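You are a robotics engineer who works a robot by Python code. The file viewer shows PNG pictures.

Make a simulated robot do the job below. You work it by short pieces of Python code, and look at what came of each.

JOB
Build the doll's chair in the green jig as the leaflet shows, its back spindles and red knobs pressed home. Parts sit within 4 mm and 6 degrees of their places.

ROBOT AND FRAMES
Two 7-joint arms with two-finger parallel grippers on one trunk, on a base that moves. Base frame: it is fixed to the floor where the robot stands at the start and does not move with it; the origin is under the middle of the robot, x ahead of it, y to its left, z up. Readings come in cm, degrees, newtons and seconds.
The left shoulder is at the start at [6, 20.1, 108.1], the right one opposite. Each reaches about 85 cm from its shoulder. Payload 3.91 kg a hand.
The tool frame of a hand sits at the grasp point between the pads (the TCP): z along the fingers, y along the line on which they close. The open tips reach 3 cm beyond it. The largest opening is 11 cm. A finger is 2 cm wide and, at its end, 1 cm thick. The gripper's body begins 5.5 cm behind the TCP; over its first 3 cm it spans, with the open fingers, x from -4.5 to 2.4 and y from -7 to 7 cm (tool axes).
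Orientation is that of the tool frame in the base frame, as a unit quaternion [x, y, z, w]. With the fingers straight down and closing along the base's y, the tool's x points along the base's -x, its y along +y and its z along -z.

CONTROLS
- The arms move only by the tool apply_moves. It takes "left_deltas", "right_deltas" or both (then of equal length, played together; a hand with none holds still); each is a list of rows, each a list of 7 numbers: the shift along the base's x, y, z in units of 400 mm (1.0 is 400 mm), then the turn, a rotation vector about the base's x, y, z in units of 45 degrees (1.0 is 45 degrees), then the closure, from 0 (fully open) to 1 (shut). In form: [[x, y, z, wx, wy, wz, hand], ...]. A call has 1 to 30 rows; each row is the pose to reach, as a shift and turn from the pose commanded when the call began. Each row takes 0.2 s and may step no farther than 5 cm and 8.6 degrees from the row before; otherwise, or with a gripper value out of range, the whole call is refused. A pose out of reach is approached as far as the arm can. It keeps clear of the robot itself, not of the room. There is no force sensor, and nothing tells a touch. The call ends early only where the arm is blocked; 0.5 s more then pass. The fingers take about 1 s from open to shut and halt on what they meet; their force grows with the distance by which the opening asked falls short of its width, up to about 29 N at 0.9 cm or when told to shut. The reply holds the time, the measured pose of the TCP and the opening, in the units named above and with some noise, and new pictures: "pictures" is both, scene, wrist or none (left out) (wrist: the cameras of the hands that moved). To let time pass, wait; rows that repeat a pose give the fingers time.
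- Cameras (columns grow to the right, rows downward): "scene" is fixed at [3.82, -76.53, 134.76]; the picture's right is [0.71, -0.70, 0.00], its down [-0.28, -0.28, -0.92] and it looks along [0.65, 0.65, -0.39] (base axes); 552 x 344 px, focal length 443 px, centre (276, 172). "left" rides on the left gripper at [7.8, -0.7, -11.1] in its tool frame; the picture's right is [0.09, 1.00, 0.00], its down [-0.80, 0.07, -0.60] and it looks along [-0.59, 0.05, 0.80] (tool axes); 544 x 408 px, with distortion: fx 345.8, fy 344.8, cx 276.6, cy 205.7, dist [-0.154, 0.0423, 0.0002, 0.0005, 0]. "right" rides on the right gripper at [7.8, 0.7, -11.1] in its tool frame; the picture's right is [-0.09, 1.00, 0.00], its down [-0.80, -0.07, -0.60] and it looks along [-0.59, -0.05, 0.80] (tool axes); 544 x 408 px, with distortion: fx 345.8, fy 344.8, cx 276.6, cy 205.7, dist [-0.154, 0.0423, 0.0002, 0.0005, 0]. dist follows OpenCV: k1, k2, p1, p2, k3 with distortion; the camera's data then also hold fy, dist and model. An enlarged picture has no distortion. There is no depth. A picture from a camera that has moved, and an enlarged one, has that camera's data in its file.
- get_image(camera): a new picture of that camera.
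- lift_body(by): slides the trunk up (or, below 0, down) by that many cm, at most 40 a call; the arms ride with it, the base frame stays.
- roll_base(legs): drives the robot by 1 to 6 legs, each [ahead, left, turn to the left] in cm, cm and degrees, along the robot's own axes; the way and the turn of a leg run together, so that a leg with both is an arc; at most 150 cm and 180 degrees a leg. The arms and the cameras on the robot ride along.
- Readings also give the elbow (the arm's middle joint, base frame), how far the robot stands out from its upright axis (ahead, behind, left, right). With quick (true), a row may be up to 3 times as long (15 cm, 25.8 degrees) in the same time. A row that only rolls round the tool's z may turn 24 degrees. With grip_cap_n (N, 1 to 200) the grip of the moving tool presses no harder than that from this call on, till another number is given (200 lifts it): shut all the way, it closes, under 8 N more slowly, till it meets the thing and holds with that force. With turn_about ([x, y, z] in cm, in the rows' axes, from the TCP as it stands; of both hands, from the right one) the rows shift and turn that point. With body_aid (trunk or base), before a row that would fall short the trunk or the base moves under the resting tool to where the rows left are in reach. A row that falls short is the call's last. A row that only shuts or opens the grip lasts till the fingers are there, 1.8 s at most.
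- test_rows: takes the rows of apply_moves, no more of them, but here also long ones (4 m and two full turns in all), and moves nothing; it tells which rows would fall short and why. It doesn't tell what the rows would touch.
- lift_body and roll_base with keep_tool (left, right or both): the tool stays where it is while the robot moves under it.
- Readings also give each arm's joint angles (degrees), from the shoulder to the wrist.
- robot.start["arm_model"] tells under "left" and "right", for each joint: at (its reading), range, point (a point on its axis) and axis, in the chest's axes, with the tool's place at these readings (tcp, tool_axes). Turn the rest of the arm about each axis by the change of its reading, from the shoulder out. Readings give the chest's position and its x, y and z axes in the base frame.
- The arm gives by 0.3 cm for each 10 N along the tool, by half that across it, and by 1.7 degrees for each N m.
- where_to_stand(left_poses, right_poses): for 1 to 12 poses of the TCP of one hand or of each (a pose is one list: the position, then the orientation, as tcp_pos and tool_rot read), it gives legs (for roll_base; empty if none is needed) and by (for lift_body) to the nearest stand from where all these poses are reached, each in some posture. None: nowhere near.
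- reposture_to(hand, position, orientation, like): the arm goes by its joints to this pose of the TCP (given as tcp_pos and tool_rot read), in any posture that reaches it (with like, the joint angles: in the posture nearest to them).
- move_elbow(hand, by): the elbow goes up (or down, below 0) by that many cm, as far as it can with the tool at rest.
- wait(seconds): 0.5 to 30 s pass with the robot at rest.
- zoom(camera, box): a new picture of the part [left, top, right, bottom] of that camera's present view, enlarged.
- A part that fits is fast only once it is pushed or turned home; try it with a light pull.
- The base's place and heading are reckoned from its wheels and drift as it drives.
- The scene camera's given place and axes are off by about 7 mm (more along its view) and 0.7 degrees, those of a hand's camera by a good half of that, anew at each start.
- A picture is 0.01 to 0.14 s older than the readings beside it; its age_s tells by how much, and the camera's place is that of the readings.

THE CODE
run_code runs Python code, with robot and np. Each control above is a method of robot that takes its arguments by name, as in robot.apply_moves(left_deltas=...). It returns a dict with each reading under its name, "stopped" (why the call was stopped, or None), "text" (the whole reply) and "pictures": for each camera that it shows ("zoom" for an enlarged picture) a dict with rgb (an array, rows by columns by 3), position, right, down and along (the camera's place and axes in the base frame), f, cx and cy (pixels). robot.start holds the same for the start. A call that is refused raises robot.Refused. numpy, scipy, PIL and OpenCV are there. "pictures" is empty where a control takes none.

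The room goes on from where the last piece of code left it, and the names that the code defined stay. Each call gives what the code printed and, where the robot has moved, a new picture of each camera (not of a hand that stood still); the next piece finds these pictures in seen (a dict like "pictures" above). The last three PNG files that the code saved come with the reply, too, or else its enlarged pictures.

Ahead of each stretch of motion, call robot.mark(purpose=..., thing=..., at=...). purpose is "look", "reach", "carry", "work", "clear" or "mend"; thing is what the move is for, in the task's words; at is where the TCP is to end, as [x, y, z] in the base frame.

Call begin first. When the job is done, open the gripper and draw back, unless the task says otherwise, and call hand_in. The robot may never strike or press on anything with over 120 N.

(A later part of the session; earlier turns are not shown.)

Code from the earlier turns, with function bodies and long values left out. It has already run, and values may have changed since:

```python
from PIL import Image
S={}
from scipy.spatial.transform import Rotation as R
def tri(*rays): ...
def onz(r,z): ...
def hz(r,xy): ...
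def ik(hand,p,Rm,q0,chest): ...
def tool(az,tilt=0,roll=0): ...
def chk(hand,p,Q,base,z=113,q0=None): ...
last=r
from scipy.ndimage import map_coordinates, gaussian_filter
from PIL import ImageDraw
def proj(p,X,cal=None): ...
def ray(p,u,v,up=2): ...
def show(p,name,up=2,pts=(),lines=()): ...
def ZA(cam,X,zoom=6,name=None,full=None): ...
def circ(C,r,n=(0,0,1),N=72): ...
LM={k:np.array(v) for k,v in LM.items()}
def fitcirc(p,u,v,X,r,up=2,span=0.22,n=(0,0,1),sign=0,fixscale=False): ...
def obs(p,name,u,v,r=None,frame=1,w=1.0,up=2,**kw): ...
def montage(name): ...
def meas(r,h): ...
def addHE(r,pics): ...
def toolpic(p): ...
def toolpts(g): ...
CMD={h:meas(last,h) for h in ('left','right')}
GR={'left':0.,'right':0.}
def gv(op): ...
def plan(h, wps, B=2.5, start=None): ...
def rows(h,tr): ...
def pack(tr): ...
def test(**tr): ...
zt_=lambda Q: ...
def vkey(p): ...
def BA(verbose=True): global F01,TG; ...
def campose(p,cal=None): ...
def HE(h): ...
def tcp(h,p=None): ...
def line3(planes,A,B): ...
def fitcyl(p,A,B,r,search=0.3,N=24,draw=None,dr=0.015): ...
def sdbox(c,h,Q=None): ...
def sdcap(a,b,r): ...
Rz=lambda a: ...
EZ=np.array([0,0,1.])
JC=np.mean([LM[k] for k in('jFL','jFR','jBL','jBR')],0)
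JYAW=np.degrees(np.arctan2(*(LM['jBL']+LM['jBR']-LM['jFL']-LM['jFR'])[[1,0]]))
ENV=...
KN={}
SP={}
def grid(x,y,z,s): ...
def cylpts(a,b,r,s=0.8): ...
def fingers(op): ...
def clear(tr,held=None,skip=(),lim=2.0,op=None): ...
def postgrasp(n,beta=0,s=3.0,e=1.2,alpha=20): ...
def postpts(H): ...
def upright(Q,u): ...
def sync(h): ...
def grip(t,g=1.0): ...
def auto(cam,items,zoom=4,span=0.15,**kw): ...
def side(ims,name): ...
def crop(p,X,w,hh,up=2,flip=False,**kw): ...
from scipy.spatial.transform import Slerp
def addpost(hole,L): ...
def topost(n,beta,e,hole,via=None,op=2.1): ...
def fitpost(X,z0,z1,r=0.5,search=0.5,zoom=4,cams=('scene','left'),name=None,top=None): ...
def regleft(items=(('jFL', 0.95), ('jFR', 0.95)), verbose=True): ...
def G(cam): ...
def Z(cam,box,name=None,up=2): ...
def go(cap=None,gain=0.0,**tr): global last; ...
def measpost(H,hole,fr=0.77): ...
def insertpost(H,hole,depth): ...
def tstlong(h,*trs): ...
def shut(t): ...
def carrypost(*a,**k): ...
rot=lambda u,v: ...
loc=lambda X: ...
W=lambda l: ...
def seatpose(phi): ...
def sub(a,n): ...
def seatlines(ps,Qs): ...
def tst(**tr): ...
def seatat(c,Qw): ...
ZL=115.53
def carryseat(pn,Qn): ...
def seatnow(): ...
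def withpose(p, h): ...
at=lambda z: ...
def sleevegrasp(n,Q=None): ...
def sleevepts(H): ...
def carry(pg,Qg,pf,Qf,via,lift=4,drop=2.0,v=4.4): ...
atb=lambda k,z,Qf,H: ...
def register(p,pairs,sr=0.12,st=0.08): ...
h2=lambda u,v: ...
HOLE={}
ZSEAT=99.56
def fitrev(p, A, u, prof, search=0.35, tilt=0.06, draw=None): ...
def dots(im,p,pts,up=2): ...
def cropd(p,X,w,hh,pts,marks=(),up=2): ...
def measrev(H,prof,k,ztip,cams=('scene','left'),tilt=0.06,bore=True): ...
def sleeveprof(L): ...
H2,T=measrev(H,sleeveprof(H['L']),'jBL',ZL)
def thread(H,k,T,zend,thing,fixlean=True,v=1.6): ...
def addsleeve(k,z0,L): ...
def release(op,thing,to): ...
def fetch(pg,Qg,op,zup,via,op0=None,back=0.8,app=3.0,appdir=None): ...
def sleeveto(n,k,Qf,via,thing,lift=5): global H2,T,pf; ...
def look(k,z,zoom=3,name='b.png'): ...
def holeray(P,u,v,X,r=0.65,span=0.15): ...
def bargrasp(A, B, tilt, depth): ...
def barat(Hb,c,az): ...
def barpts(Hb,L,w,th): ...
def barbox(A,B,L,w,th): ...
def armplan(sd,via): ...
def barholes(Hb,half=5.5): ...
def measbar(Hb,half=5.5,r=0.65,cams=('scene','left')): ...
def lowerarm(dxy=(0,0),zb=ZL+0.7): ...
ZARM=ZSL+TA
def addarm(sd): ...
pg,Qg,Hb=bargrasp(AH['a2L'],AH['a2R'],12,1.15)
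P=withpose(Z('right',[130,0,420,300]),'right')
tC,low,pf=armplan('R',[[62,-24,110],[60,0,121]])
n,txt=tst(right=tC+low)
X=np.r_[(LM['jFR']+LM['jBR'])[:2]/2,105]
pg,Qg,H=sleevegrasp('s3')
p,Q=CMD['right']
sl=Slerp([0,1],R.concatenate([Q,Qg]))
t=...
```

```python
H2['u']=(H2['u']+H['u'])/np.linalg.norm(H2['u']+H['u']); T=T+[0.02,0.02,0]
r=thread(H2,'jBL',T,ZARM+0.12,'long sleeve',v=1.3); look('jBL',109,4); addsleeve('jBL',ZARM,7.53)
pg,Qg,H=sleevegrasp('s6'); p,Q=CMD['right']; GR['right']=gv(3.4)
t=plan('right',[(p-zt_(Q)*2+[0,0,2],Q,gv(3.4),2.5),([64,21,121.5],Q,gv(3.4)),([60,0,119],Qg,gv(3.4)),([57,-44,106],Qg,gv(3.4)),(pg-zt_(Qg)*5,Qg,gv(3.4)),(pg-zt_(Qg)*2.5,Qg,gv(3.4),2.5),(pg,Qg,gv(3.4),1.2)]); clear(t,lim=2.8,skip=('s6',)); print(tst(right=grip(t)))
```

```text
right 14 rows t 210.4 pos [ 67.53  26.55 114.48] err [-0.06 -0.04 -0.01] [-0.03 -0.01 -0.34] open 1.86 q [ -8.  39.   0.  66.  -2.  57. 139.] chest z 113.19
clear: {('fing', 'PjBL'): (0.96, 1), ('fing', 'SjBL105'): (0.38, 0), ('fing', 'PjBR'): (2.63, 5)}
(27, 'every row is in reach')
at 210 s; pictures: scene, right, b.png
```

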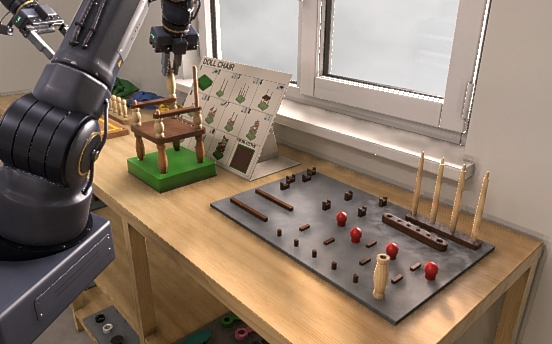

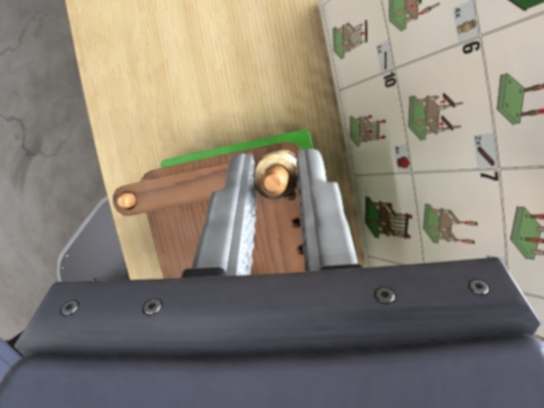

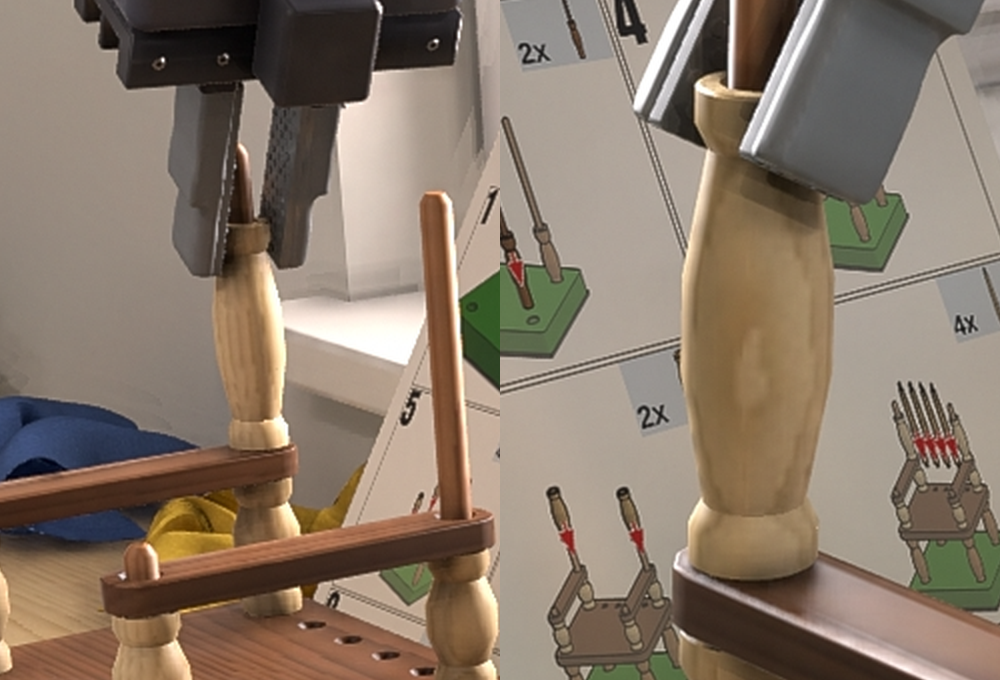

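```python
release(3.4,'long sleeve',p-zt_(Q)*2+[0,0,2]); robot.mark(purpose='reach',thing='long sleeve',at=pg.tolist()); r=go(right=grip(t))
S['R8']=withpose(Z('right',[330,0,544,280]),'right'); show(S['R8'],'c.png',pts=[KN[k]+[0,0,1.9] for k in KN])
sleeveto('s6','jBR',tool(-94,-27),[[60,-24,116],[65,2,127]],'long sleeve',lift=5.5)
```

```text
right 1 rows t 211.4 pos [ 67.56  26.56 114.51] err [-0.03 -0.04  0.02] [-0.04  0.09 -0.32] open 3.38 q [ -8.  39.   0.  66.  -2.  57. 139.] chest z 113.19
right 27 rows t 218.2 pos [ 56.91 -48.39  95.91] err [ 0.02  0.   -0.08] [-0.11  0.36 -0.14] open 1.9 q [ 73.  45. -30.  56.  36.  88.  25.] chest z 113.1
clear: {('held', 'PjBR'): (0.92, 19)}
clear: {('fing', 'PjBR'): (1.19, 2)}
26 every row is in reach
right 22 rows t 223.8 pos [ 67.    14.25 125.33] err [-0.1   0.    0.02] [ 0.04  0.09 -0.1 ] open 1.9 q [ -3.  24.  -3.  64.   4.  76. 124.] chest z 113.1
pred [ 67.18  15.24 116.23] meas [ 67.23  15.18 116.23] lean [-0.62  1.22 57.28] tip [ 67.18  15.23 115.53] tip-nominal [ 0.01 -0.01  0.  ] part to tip [-0.05  0.05 -0.7 ] [-0.015, -0.015]
at 224 s; pictures: scene, right, c.png, a.png
```

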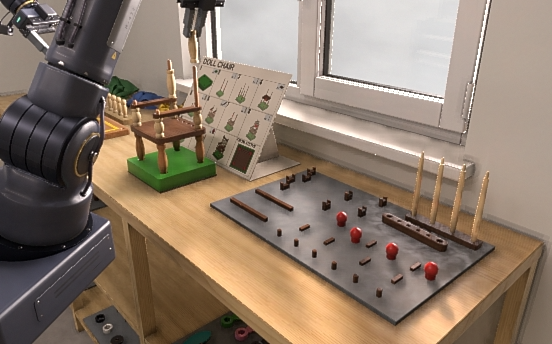

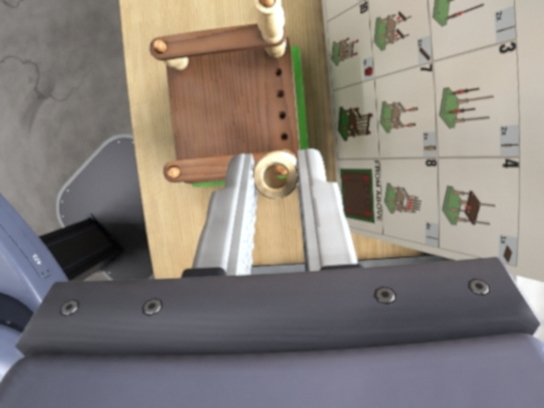

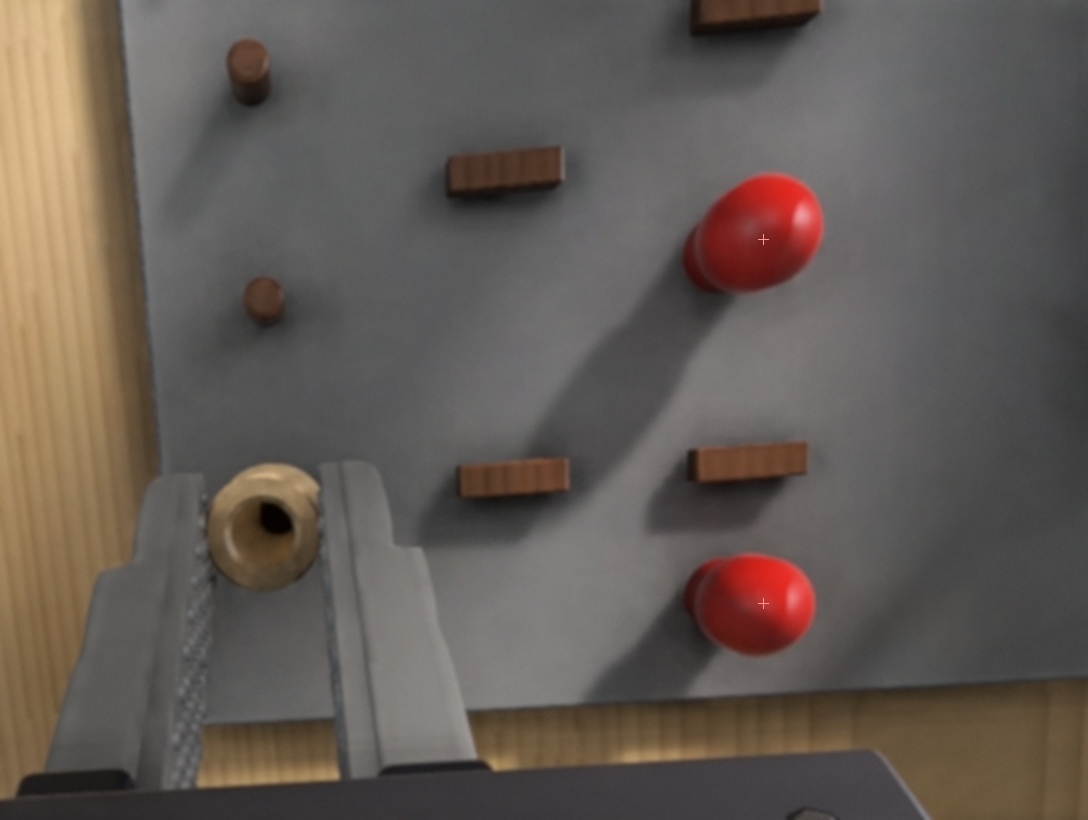

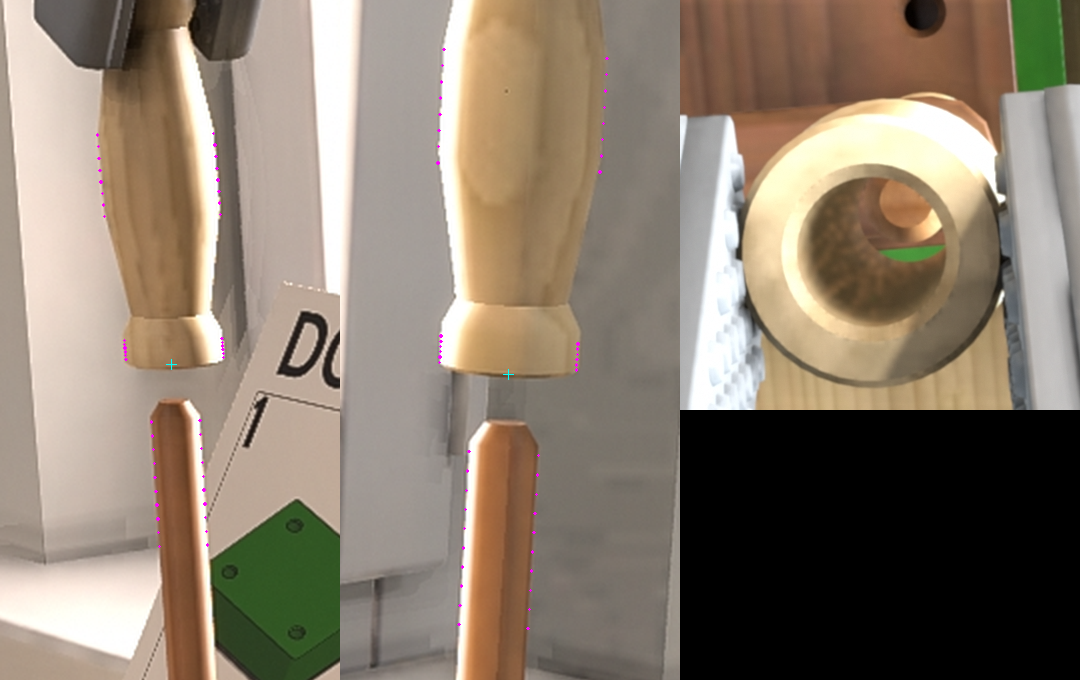

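```python
H2['u']=(H2['u']+2*H['u'])/np.linalg.norm(H2['u']+2*H['u'])
r=thread(H2,'jBR',T,ZARM+0.12,'long sleeve',v=1.3); look('jBR',109,4,'a.png'); addsleeve('jBR',ZARM,7.53)
X=np.array([84.1,-45,95.5]); S['spS']=ZA('scene',X,2.9); S['spL']=ZA('left',X,6); show(S['spS'],'b.png',pts=SP.values()); show(S['spL'],None,pts=SP.values()).rotate(180).save('c.png')
```

```text
right 14 rows t 226.8 pos [ 67.09  14.27 114.56] err [0.   0.03 0.06] [ 0.03  0.26 -0.07] open 1.9 q [  1.  26.  -4.  79.   6.  59. 117.] chest z 113.1
at 227 s; pictures: scene, right, a.png, b.png, c.png
```

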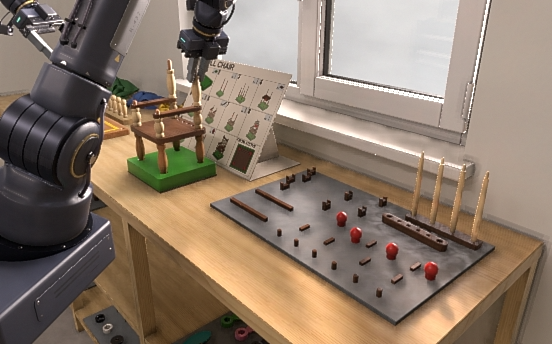

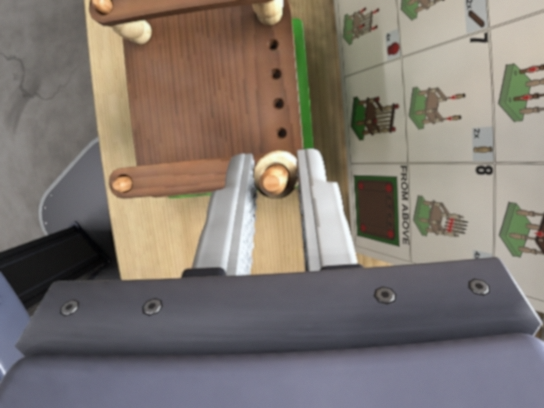

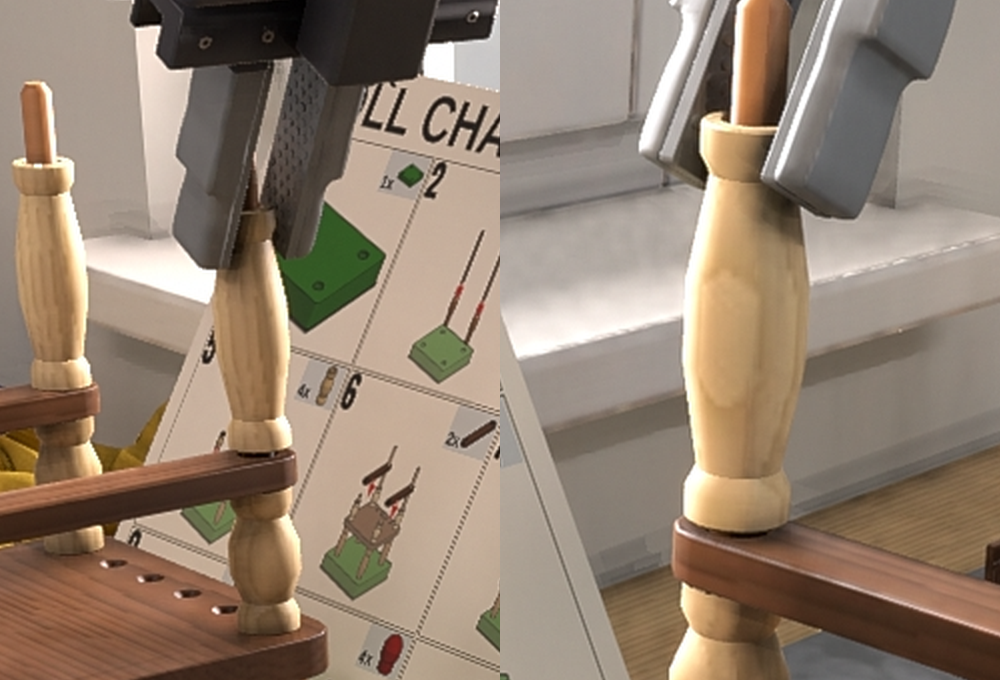

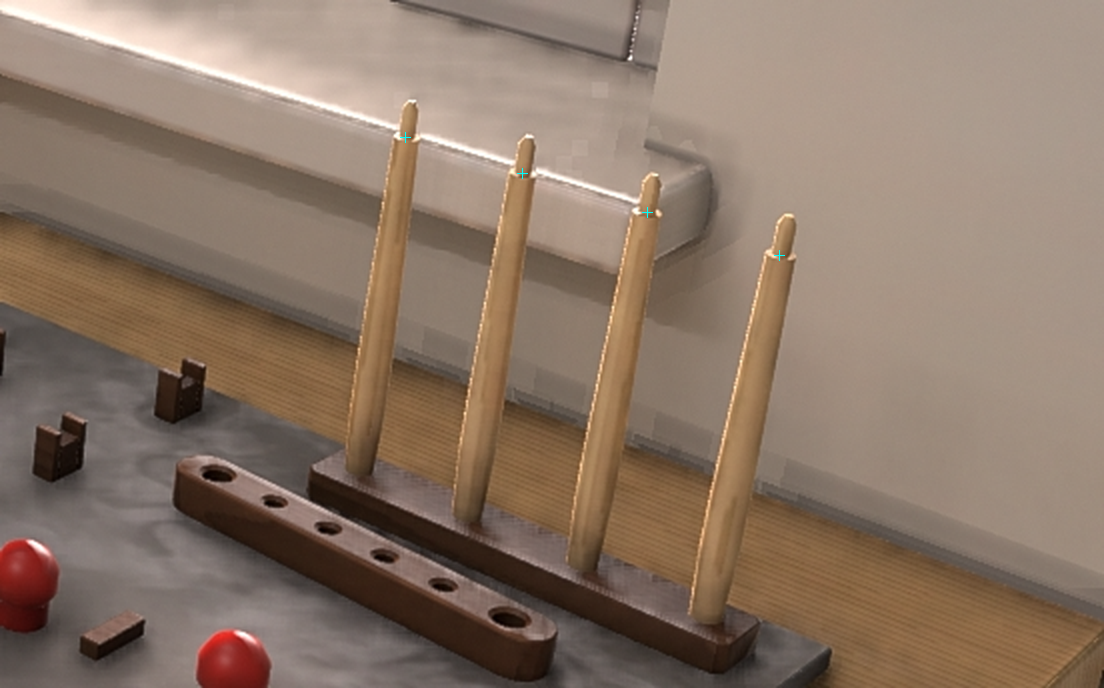

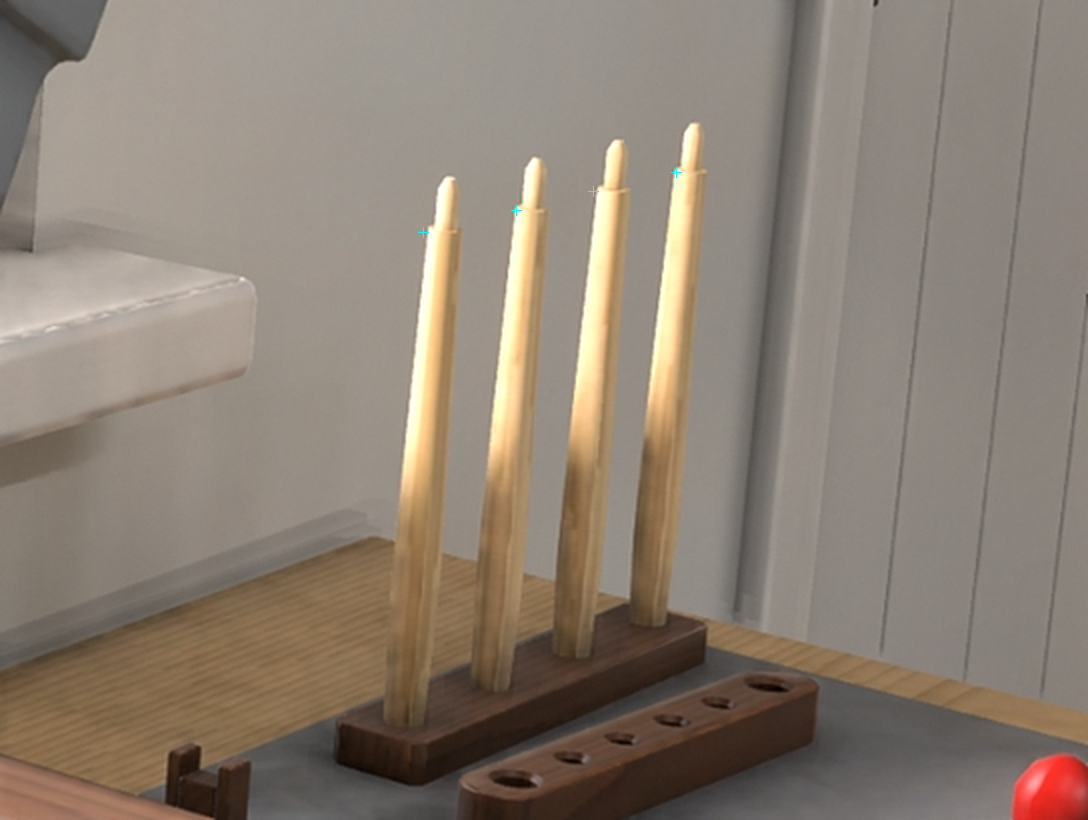

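```python
Ps,Pl=S['spS'],S['spL']; SPB={}
for i,(a,b,c,d,e,f_) in enumerate(zip([(411,100),(527,135),(653,173),(787,213)],[(450,177),(537,157),(618,139),(695,122)],[(406,137),(523,174),(647,212),(780,256)],[(445,231),(533,209),(613,189),(691,171)],[(360,470),(468,517),(583,566),(707,617)],[(404,721),(491,686),(572,653),(649,622)])):
    t_=tri(ray(Ps,*a),ray(Pl,*rot(*b))); s_=tri(ray(Ps,*c),ray(Pl,*rot(*d))); b_=tri(ray(Ps,*e),ray(Pl,*rot(*f_))); print(t_,s_,b_); SP['sp%d'%(i+1)]=s_[0]; SPB['sp%d'%(i+1)]=b_[0]
    ENV['sp%d'%(i+1)]=sdcap(b_[0],t_[0],.55)
RH=[tri(ray(Ps,218,472),ray(Pl,*rot(516,779))),tri(ray(Ps,509,617),ray(Pl,*rot(769,684)))]; print(RH); RH=[a[0] for a in RH]; print(np.linalg.norm(RH[0]-RH[1]))
ENV['rail']=barbox(*RH,14.8,2.2,1.6)
```

```text
(array([ 84.19, -38.57, 102.76]), [0.05, 0.05]) (array([ 84.2 , -38.57, 101.34]), [0.06, 0.06]) (array([ 84.18, -38.63,  88.01]), [0.07, 0.07])
(array([ 83.82, -43.03, 102.78]), [0.04, 0.04]) (array([ 83.83, -43.1 , 101.35]), [0.05, 0.05]) (array([ 83.8 , -43.14,  87.99]), [0.06, 0.06])
(array([ 83.47, -47.53, 102.77]), [0.04, 0.04]) (array([ 83.5 , -47.56, 101.37]), [0.06, 0.06]) (array([ 83.43, -47.62,  87.98]), [0.06, 0.06])
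(array([ 83.09, -51.98, 102.78]), [0.05, 0.05]) (array([ 83.09, -52.04, 101.34]), [0.03, 0.03]) (array([ 83.06, -52.1 ,  88.  ]), [0.09, 0.09])
[(array([ 79.47, -35.39,  88.45]), [0.09, 0.09]), (array([ 77.64, -47.64,  88.43]), [0.06, 0.06])]
12.389640978845007
at 227 s; pictures: none, as the robot has not moved
```

```python
LSP=13.35
def spgrasp(n,tilt,az=None,d=0.9):
    X=SP[n]; az=np.degrees(np.arctan2(X[1]+10.6,X[0]-23)) if az is None else az
    Q=tool(az,tilt); p=X-d*EZ-2.0*zt_(Q)
    return p,Q,dict(bot=Q.inv().apply(X-LSP*EZ-p),u=Q.inv().apply(EZ),L=LSP,tilt=tilt)
def sppts(H): return np.r_[cylpts(H['bot'],H['bot']+LSP*H['u'],.6),cylpts(H['bot']-1.0*H['u'],H['bot']+(LSP+1.43)*H['u'],.3)]
def spcarry(pg,Qg,H,hn,h=1.6):
    Qf=tool(JYAW+90,H['tilt']); pf=HOLE[hn]+h*EZ-Qf.apply(H['bot']); sl=Slerp([0,1],R.concatenate([Qg,Qf]))
    t=shut(plan('right',[(pg+[0,0,4],Qg,1,1.8),(np.r_[75,pg[1]+12,112],sl(.25),1),([72,-2,119],sl(.8),1),(pf+[3.6,-2.5,3],Qf,1),(pf+[0,0,1],Qf,1,2.2),(pf,Qf,1,1.0)],start=(pg,Qg)))
    return t,pf,Qf
pg,Qg,H=spgrasp('sp4',30); p,Q=CMD['right']; GR['right']=gv(3.4)
def orient_mid(Q,Qg,f): return Slerp([0,1],R.concatenate([Q,Qg]))(f)
hov=pg-zt_(Qg)*5
t=plan('right',[(p-zt_(Q)*3+[0,0,1],Q,gv(3.4),2.5),([68,0,117],orient_mid(Q,Qg,.2),gv(3)),([76,-38,110],orient_mid(Q,Qg,.85),gv(2.6)),(hov,Qg,gv(2.6),3.5)])
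clear(t,lim=3); clear([(pg,Qg,gv(2.6))],lim=3,skip=('sp4',)); tC,pf,Qf=spcarry(pg,Qg,H,'h1'); clear(tC[2:],sppts(H),lim=3,skip=('sp4',),op=.9)
low=[(pf-[0,0,2.3],Qf,1)]; clear(low,lim=3,op=1.8); print(len(t),len(tC),tst(right=sub(t,10)+[(pg,Qg,1)]+sub(tC,17)+low))
```

```text
clear: {('fing', 'PjBR'): (1.16, 0), ('fing', 'SjBR105'): (0.49, 0), ('fing', 'sp3'): (1.36, 19), ('fing', 'sp4'): (1.97, 19)}
clear: {('fing', 'sp3'): (0.29, 0)}
clear: {('fing', 'sp3'): (1.41, 1), ('held', 'sp3'): (1.68, 1), ('fing', 'PjBR'): (2.55, 17), ('held', 'SjBR99'): (2.87, 17), ('held', 'AR'): (2.74, 17), ('held', 'SjBR105'): (2.87, 17), ('fing', 'PjBL'): (0.76, 22), ('fing', 'SjBL105'): (0.44, 23), ('held', 'PjBL'): (1.48, 23), ('held', 'seat'): (0.61, 23), ('held', 'SjBL99'): (0.81, 23), ('held', 'AL'): (0.94, 23), ('held', 'SjBL105'): (0.81, 23), ('held', 'PjBLb'): (2.31, 23)}
clear: {('fing', 'PjBL'): (0.96, 0), ('fing', 'SjBL105'): (0.29, 0)}
20 26 (29, 'right hand would fall short: row 26, 27, 28, 29 (row 26: joint 7 at its end (1 is at the shoulder); short by 1.4 cm and 103.0 degrees; another posture of the arm reaches the last pose; with body_aid the robot looks for a place from which the rows are in reach)')
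at 227 s; pictures: scene
```

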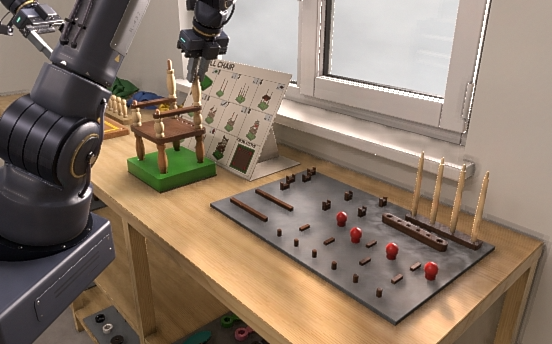

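```python
def spgrasp(n,tilt,az,d=0.9,e=0.85):
    X=SP[n]; Q=tool(az,tilt); p=X-d*EZ-(3-e)*zt_(Q)
    return p,Q,dict(bot=Q.inv().apply(X-LSP*EZ-p),u=Q.inv().apply(EZ),L=LSP,tilt=tilt)
pg,Qg,H=spgrasp('sp4',30,-20); hov=pg-zt_(Qg)*4
t=plan('right',[(p-zt_(Q)*3+[0,0,1],Q,gv(3.4),2.5),([68,0,117],orient_mid(Q,Qg,.2),gv(3)),([76,-42,110],orient_mid(Q,Qg,.88),gv(2.3)),(hov,Qg,gv(2.3),3.5)])
clear(t,lim=3); clear([(pg,Qg,gv(2.3))],lim=3,skip=('sp4',)); n,txt=tst(right=t+[(pg,Qg,1),(pg+[0,0,4],Qg,1)]); print(n,txt)
if txt.startswith('every'):
    release(3.4,'long sleeve',p-zt_(Q)*3); robot.mark(purpose='reach',thing='back spindle',at=pg.tolist()); r=go(right=t)
    S['R9']=withpose(Z('right',[150,20,480,280]),'right'); show(S['R9'],'a.png',pts=list(SP.values()),lines=[np.array([SPB[k],SP[k]]) for k in SP])
```

```text
clear: {('fing', 'PjBR'): (1.16, 0), ('fing', 'SjBR105'): (0.49, 0), ('fing', 'sp3'): (1.54, 18), ('fing', 'sp4'): (1.16, 19)}
clear: {('fing', 'sp3'): (0.87, 0)}
22 every row is in reach
right 1 rows t 227.6 pos [ 67.07  14.23 114.53] err [-0.02 -0.01  0.03] [ 0.01  0.29 -0.07] open 3.38 q [  1.  26.  -4.  79.   6.  59. 117.] chest z 113.1
right 20 rows t 232.8 pos [ 80.15 -50.86 105.65] err [-0.05  0.13 -0.12] [ 0.11  0.07 -0.1 ] open 2.4 q [ 67.  42.  -3.  41.   5.  50. -20.] chest z 113.21
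at 233 s; pictures: scene, right, a.png
```

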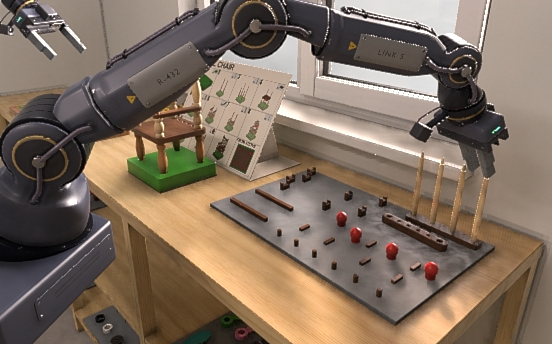

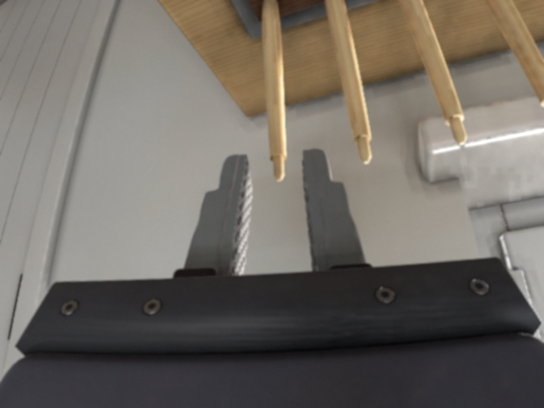

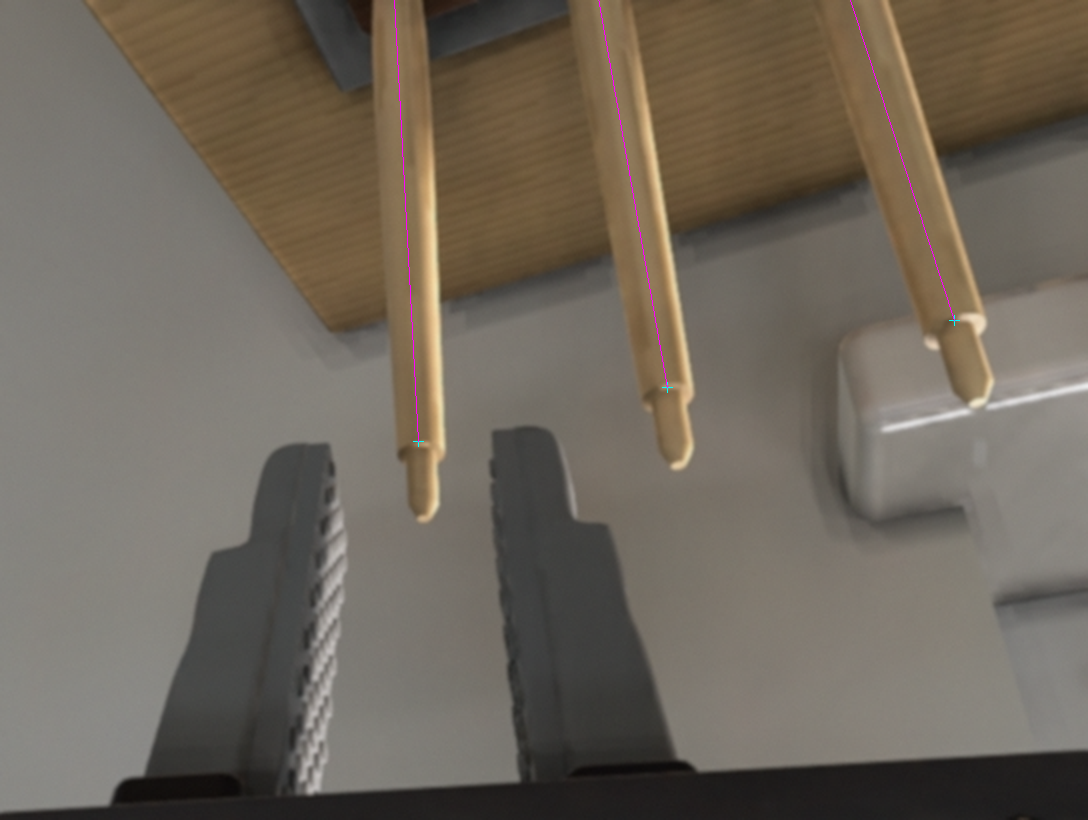

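```python
for k in SP: SP[k]=SP[k]+[0.12,0.03,0.1]
pg,Qg,H=spgrasp('sp4',30,-20)
r=go(right=grip(plan('right',[(pg,Qg,gv(2.3),1.3)],B=1.5)))
ENV.pop('sp4'); tC,pf,Qf=spcarry(pg,Qg,H,'h1'); clear(tC[2:],sppts(H),lim=2,op=.9); low=[(pf-[0,0,2.3],Qf,1)]; print(tst(right=tC+low))
ZA('scene',pg-[0,0,6],2.5,'a.png');
```

```text
right 6 rows t 234.8 pos [ 82.18 -51.58 102.42] err [-0.01  0.07  0.02] [ 0.15  0.16 -0.26] open 0.78 q [ 67.  49.  -3.  33.   5.  51. -20.] chest z 113.21
clear: {('fing', 'sp3'): (1.69, 1), ('held', 'sp3'): (1.58, 1), ('fing', 'PjBL'): (0.84, 23), ('held', 'SjBL99'): (0.81, 23), ('held', 'AL'): (0.94, 23), ('held', 'SjBL105'): (0.81, 23), ('fing', 'SjBL105'): (0.58, 23), ('held', 'PjBL'): (1.48, 23), ('held', 'seat'): (0.61, 23)}
(27, 'every row is in reach')
at 235 s; pictures: scene, right, a.png
```

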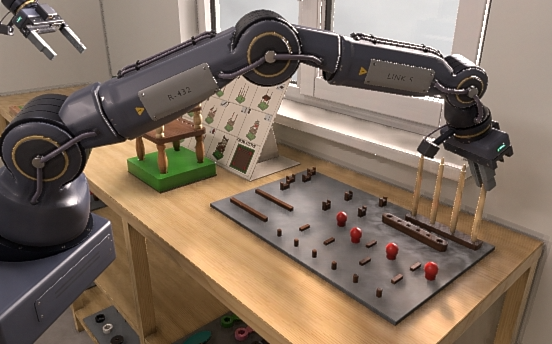

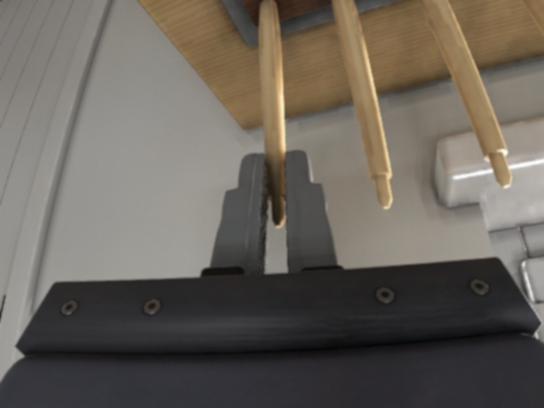

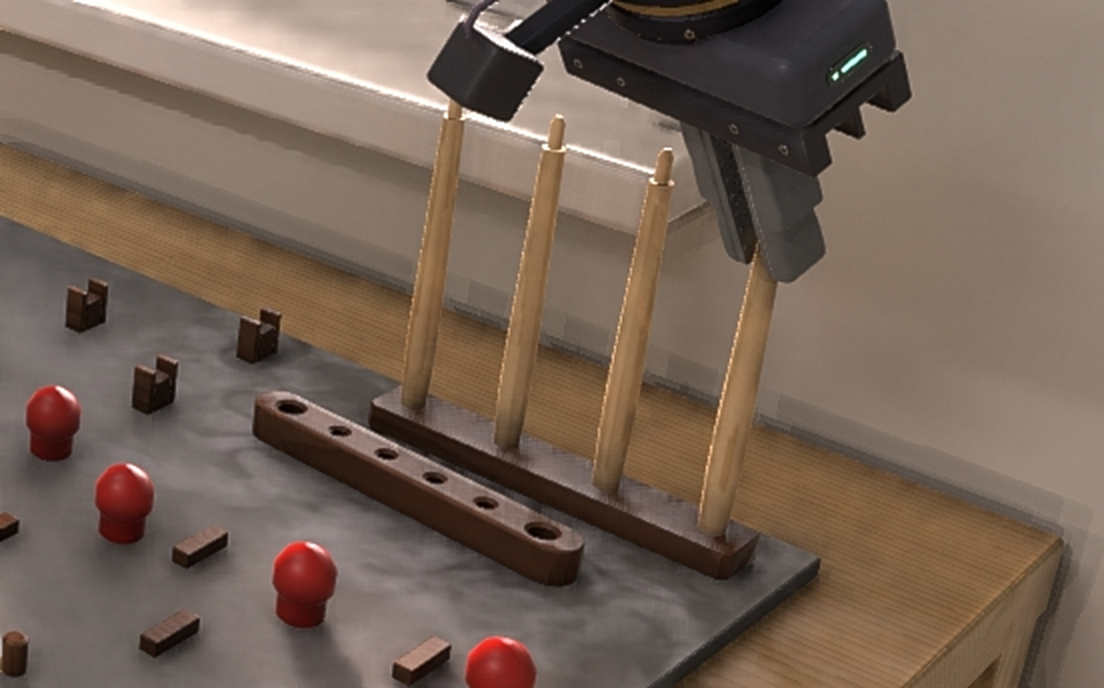

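```python
tC,pf,Qf=spcarry(pg,Qg,H,'h1',h=2.0)
robot.mark(purpose='carry',thing='back spindle',at=pf.tolist()); r=go(right=tC)
p,Q=CMD['right']; F=p+Q.apply(H['bot'])
side([crop(ZA(c,F,6),F,540,680,flip=c=='left',pts=[F,HOLE['h1'],F-EZ]) for c in('scene','left')],'a.png')
X=F+[0,0,7]; side([crop(ZA(c,X,2.7),X,400,680,flip=c=='left',pts=[F,F+LSP*EZ]) for c in('scene','left')],'b.png')
```

```text
right 26 rows t 241.0 pos [ 67.75  24.01 115.85] err [-0.02  0.04 -0.02] [-0.13  0.09  0.02] open 0.78 q [ 11.  38.  28.  66. -17.  61. -42.] chest z 112.99
at 241 s; pictures: scene, right, a.png, b.png
```

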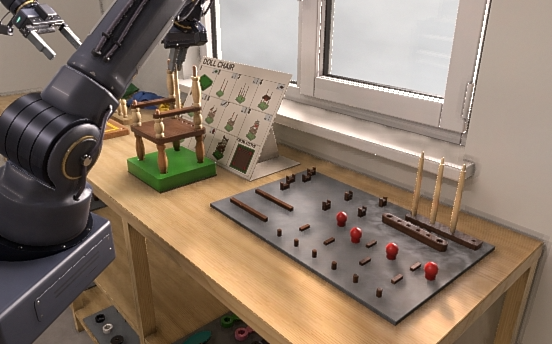

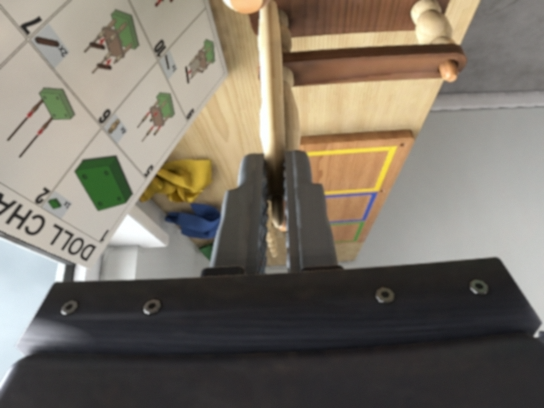

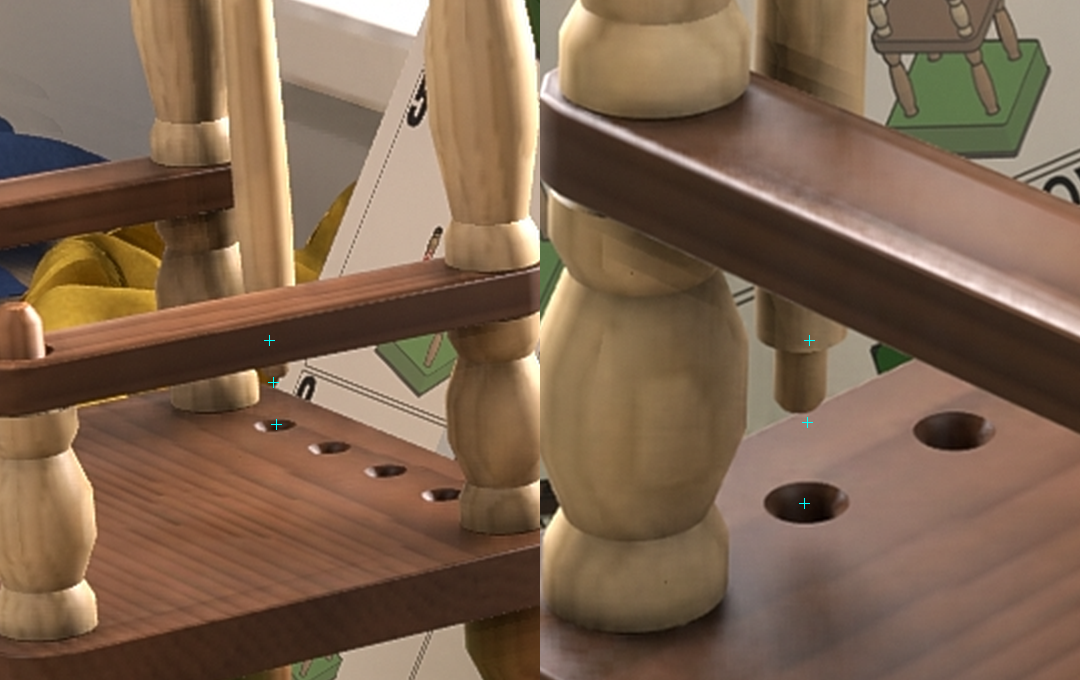

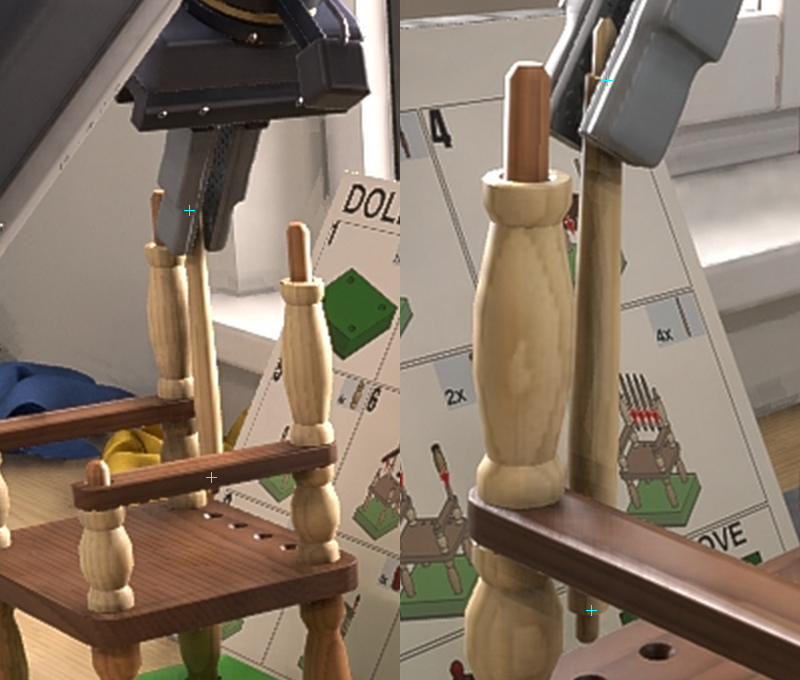

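```python
def spprof(s0,s1,n=24): return [(s,float(np.interp(s,[0,2.5,4.3,13.35],[.51,.59,.6,.45]))) for s in np.linspace(s0,s1,n)]
def meassp(H,hn):
    p,Q=CMD['right']; F=p+Q.apply(H['bot']); u=Q.apply(H['u']); pl=[];ims=[];rs=[]
    for cam in('scene','left'):
        P=ZA(cam,F+4.5*u,3.6 if cam=='scene' else 2.9); d=[]; pl.append(fitrev(P,F,u,spprof(0.2,10.3,40),search=0.3,tilt=0.03,draw=d)); ims.append(cropd(P,F+4.5*u,200,680,d))
    A,B=line3(pl,F,F+10*u); u2=(B-A)/np.linalg.norm(B-A)
    for cam in('scene','left'):
        P=ZA(cam,HOLE[hn],6); uv=proj(P,HOLE[hn])[0]; c,rr,E=fitcirc(P,*uv,HOLE[hn],0.47,1,0.2,fixscale=True); rs.append(ray(P,*c,1))
        n=np.cross(u2,A-P['position']); n/=np.linalg.norm(n)
        ims.append(cropd(P,F,340,680,[A+s*u2+g*r_*n for s,r_ in [(-.1,.29),(-.35,.29),(-.6,.29)]+spprof(0.1,3,8) for g in(1,-1)],[onz(rs[-1],ZSEAT)]))
    hole,e=tri(*rs); side(ims,'a.png'); print('pred',F,'meas',A,'lean',u2*57.3,'hole',hole,e,hole-HOLE[hn],'pin to hole',hole-(A-.8*u2))
    return dict(H,bot=Q.inv().apply(A-p),u=Q.inv().apply(u2)),hole
H2,hole=meassp(H,'h1')
```

```text
pred [ 67.83  25.04 101.56] meas [ 67.71  25.28 101.56] lean [ 0.11 -0.63 57.3 ] hole [67.79 25.05 99.57] [0.01, 0.01] [-0.04  0.01  0.01] pin to hole [ 0.08 -0.24 -1.19]
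at 241 s; pictures: a.png
```

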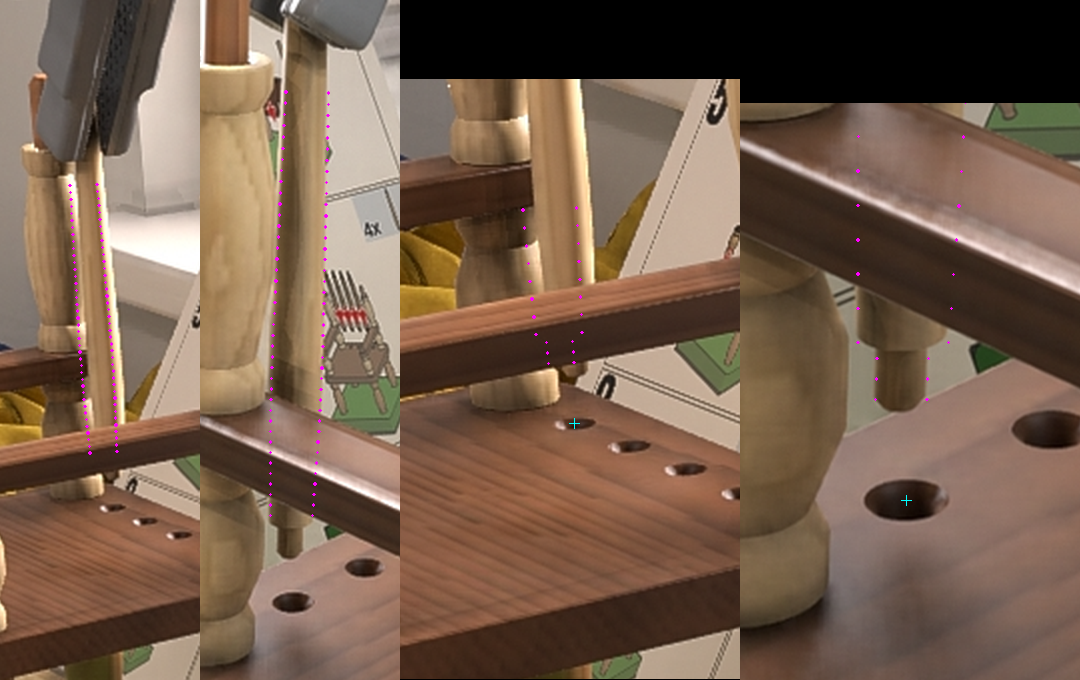

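```python
def strip(cam,A,u,s0,s1,prof,tw=1.1,sx=120,sy=55,zoom=6,marks=()):
    full=G(cam); ss=np.arange(s1,s0,-1/sy); ts=np.arange(-tw,tw,1/sx); out=np.zeros((len(ss),len(ts),3),np.uint8)
    o,M=campose(full); n=np.cross(A-o,u); n/=np.linalg.norm(n); step=5.0
    for a in np.arange(s0,s1,step):
        P=ZA(cam,A+(a+step/2)*u,zoom,full=full); idx=(ss>=a)&(ss<=a+step)
        if P is None: continue
        X=A+ss[idx][:,None,None]*u+ts[None,:,None]*n; uv=proj(P,X.reshape(-1,3))
        out[idx]=np.stack([map_coordinates(P['rgb'][...,k].astype(float),[uv[:,1],uv[:,0]],order=3) for k in range(3)],-1).clip(0,255).reshape(idx.sum(),len(ts),3)
    im=Image.fromarray(out); d=ImageDraw.Draw(im)
    for s,r_ in prof:
        for g in(1,-1): x=(g*r_+tw)*sx; y=(s1-s)*sy; d.ellipse([x-1,y-1,x+1,y+1],fill=(255,0,255))
    for s in marks: y=(s1-s)*sy; x=tw*sx; d.line([x-6,y,x+6,y],fill=(0,255,255)); d.line([x,y-6,x,y+6],fill=(0,255,255))
    return im,n
def spstrips(H,name='a.png'):
    p,Q=CMD['right']; F=p+Q.apply(H['bot']); u=Q.apply(H['u']); pr=[(-.15,.29),(-.4,.29),(-.65,.29)]+spprof(0.1,11.5,30)
    o=[strip(c,F,u,ZSEAT-F[2]-0.6,11.5,pr,marks=[0,ZSEAT-F[2]]) for c in('scene','left')]; side([a for a,b in o],name); print(F,[b for a,b in o]); return [b for a,b in o]
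ns=spstrips(H)
```

```text
[ 67.83  25.04 101.56] [array([ 0.84, -0.54,  0.  ]), array([-0.74, -0.67,  0.  ])]
at 241 s; pictures: a.png
```

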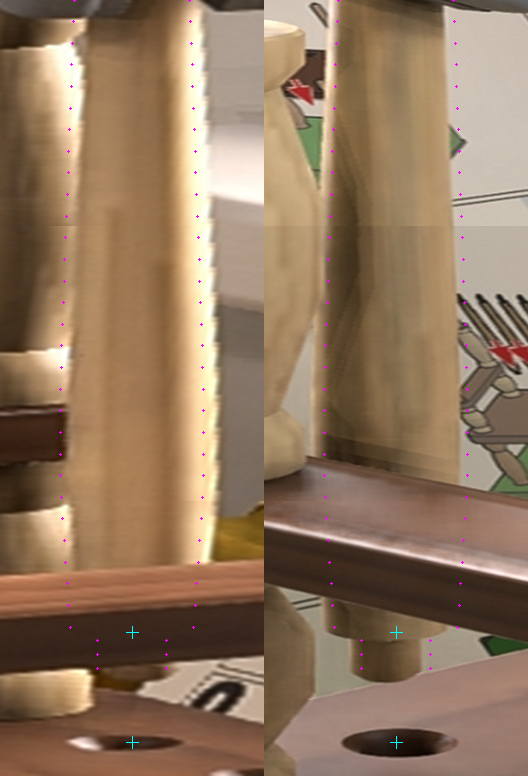

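```python
def spprof(s0,s1,n=24): return [(s,float(np.interp(s,[0,1.3,4.0,10,13.35],[.51,.57,.63,.5,.45]))) for s in np.linspace(s0,s1,n)]
def shiftH(H,ns,a,b,dz=0):
    p,Q=CMD['right']; d=np.linalg.solve(np.array([ns[0][:2],ns[1][:2]]),[a,b]); print('shift',d); return dict(H,bot=H['bot']+Q.inv().apply([d[0],d[1],dz]))
for k in HOLE: HOLE[k]=HOLE[k]+[-0.045,0.005,0]
H2=shiftH(H,ns,0.088,-0.079)
def spat(H,hn,h):
    p,Q=CMD['right']; return HOLE[hn]+h*EZ-Q.apply(H['bot'])
p,Q=CMD['right']
robot.mark(purpose='carry',thing='back spindle',at=spat(H2,'h1',0).tolist())
r=go(right=shut(plan('right',[(spat(H2,'h1',1.15),Q,1,0.4),(spat(H2,'h1',0),Q,1,0.3)],B=1.5)))
def spview(H,hn,name='a.png'):
    F=HOLE[hn]; T=F+LSP*EZ
    side([crop(ZA(c,F+[0,0,.5],6),F+[0,0,.5],270,300,flip=c=='left',pts=[F]) for c in('scene','left')]+[crop(ZA(c,T,6),T,270,300,flip=c=='left',pts=[T,T+1.43*EZ]) for c in('scene','left')],name)
spview(H2,'h1')
```

```text
shift [0.11 0.  ]
right 8 rows t 242.9 pos [ 67.62  23.97 113.94] err [0.01 0.   0.07] [-0.09 -0.    0.03] open 0.78 q [ 12.  39.  28.  69. -17.  58. -42.] chest z 113.0
at 243 s; pictures: scene, right, a.png
```

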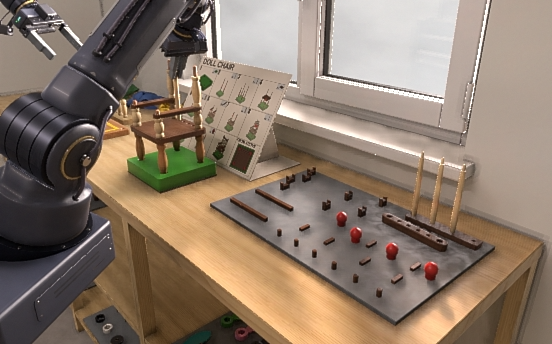

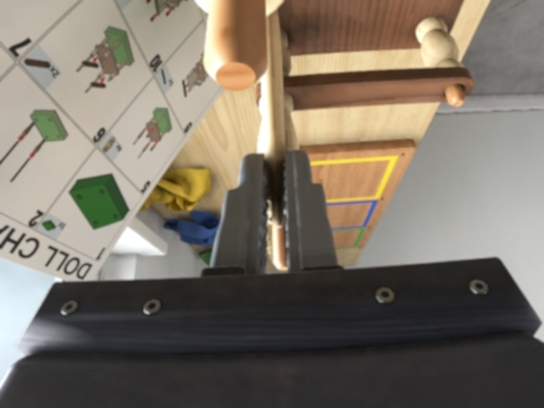

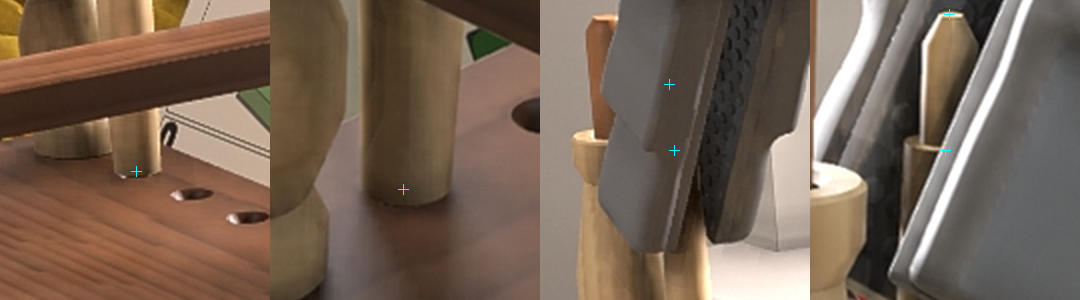

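```python
robot.mark(purpose='work',thing='back spindle',at=spat(H2,'h1',-0.1).tolist())
t=shut(plan('right',[(spat(H2,'h1',-0.6),Q,1,0.25)],B=1.2)); r=go(right=t)
spview(H2,'h1')
```

```text
right 4 rows t 244.1 pos [ 67.56  23.94 113.87] err [-0.05 -0.03  0.6 ] [ 0.27 -0.19 -0.05] open 0.78 q [ 12.  39.  28.  70. -17.  57. -42.] chest z 113.18
at 244 s; pictures: scene, a.png
```

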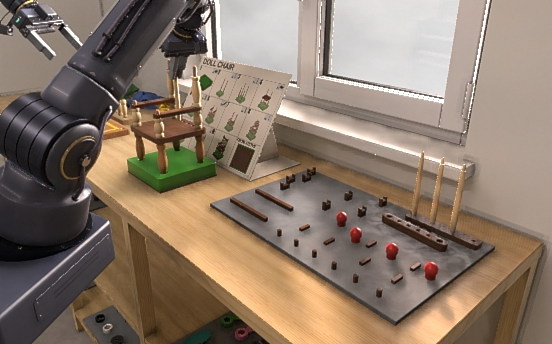

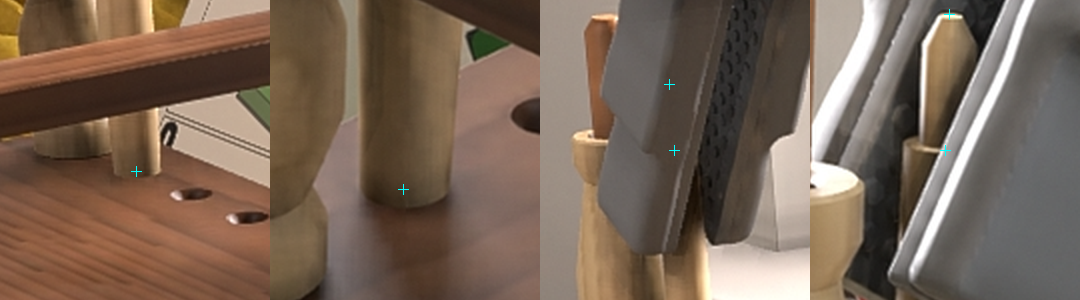

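```python
robot.mark(purpose='work',thing='back spindle',at=spat(H2,'h1',0.3).tolist())
t=shut(plan('right',[(spat(H2,'h1',0.35),Q,1,0.35)],B=1.2)); r=go(right=t)
spview(H2,'h1'); X=np.r_[JC[:2]+[3,0],100]; side([crop(ZA(c,X,4),X,540,500,flip=c=='left',pts=HOLE.values()) for c in('scene','left')],'b.png')
```

```text
right 4 rows t 245.2 pos [ 67.69  24.04 114.09] err [ 0.08  0.07 -0.13] [-0.09 -0.18  0.01] open 0.78 q [ 12.  39.  28.  69. -17.  58. -42.] chest z 113.04
at 245 s; pictures: scene, a.png, b.png
```

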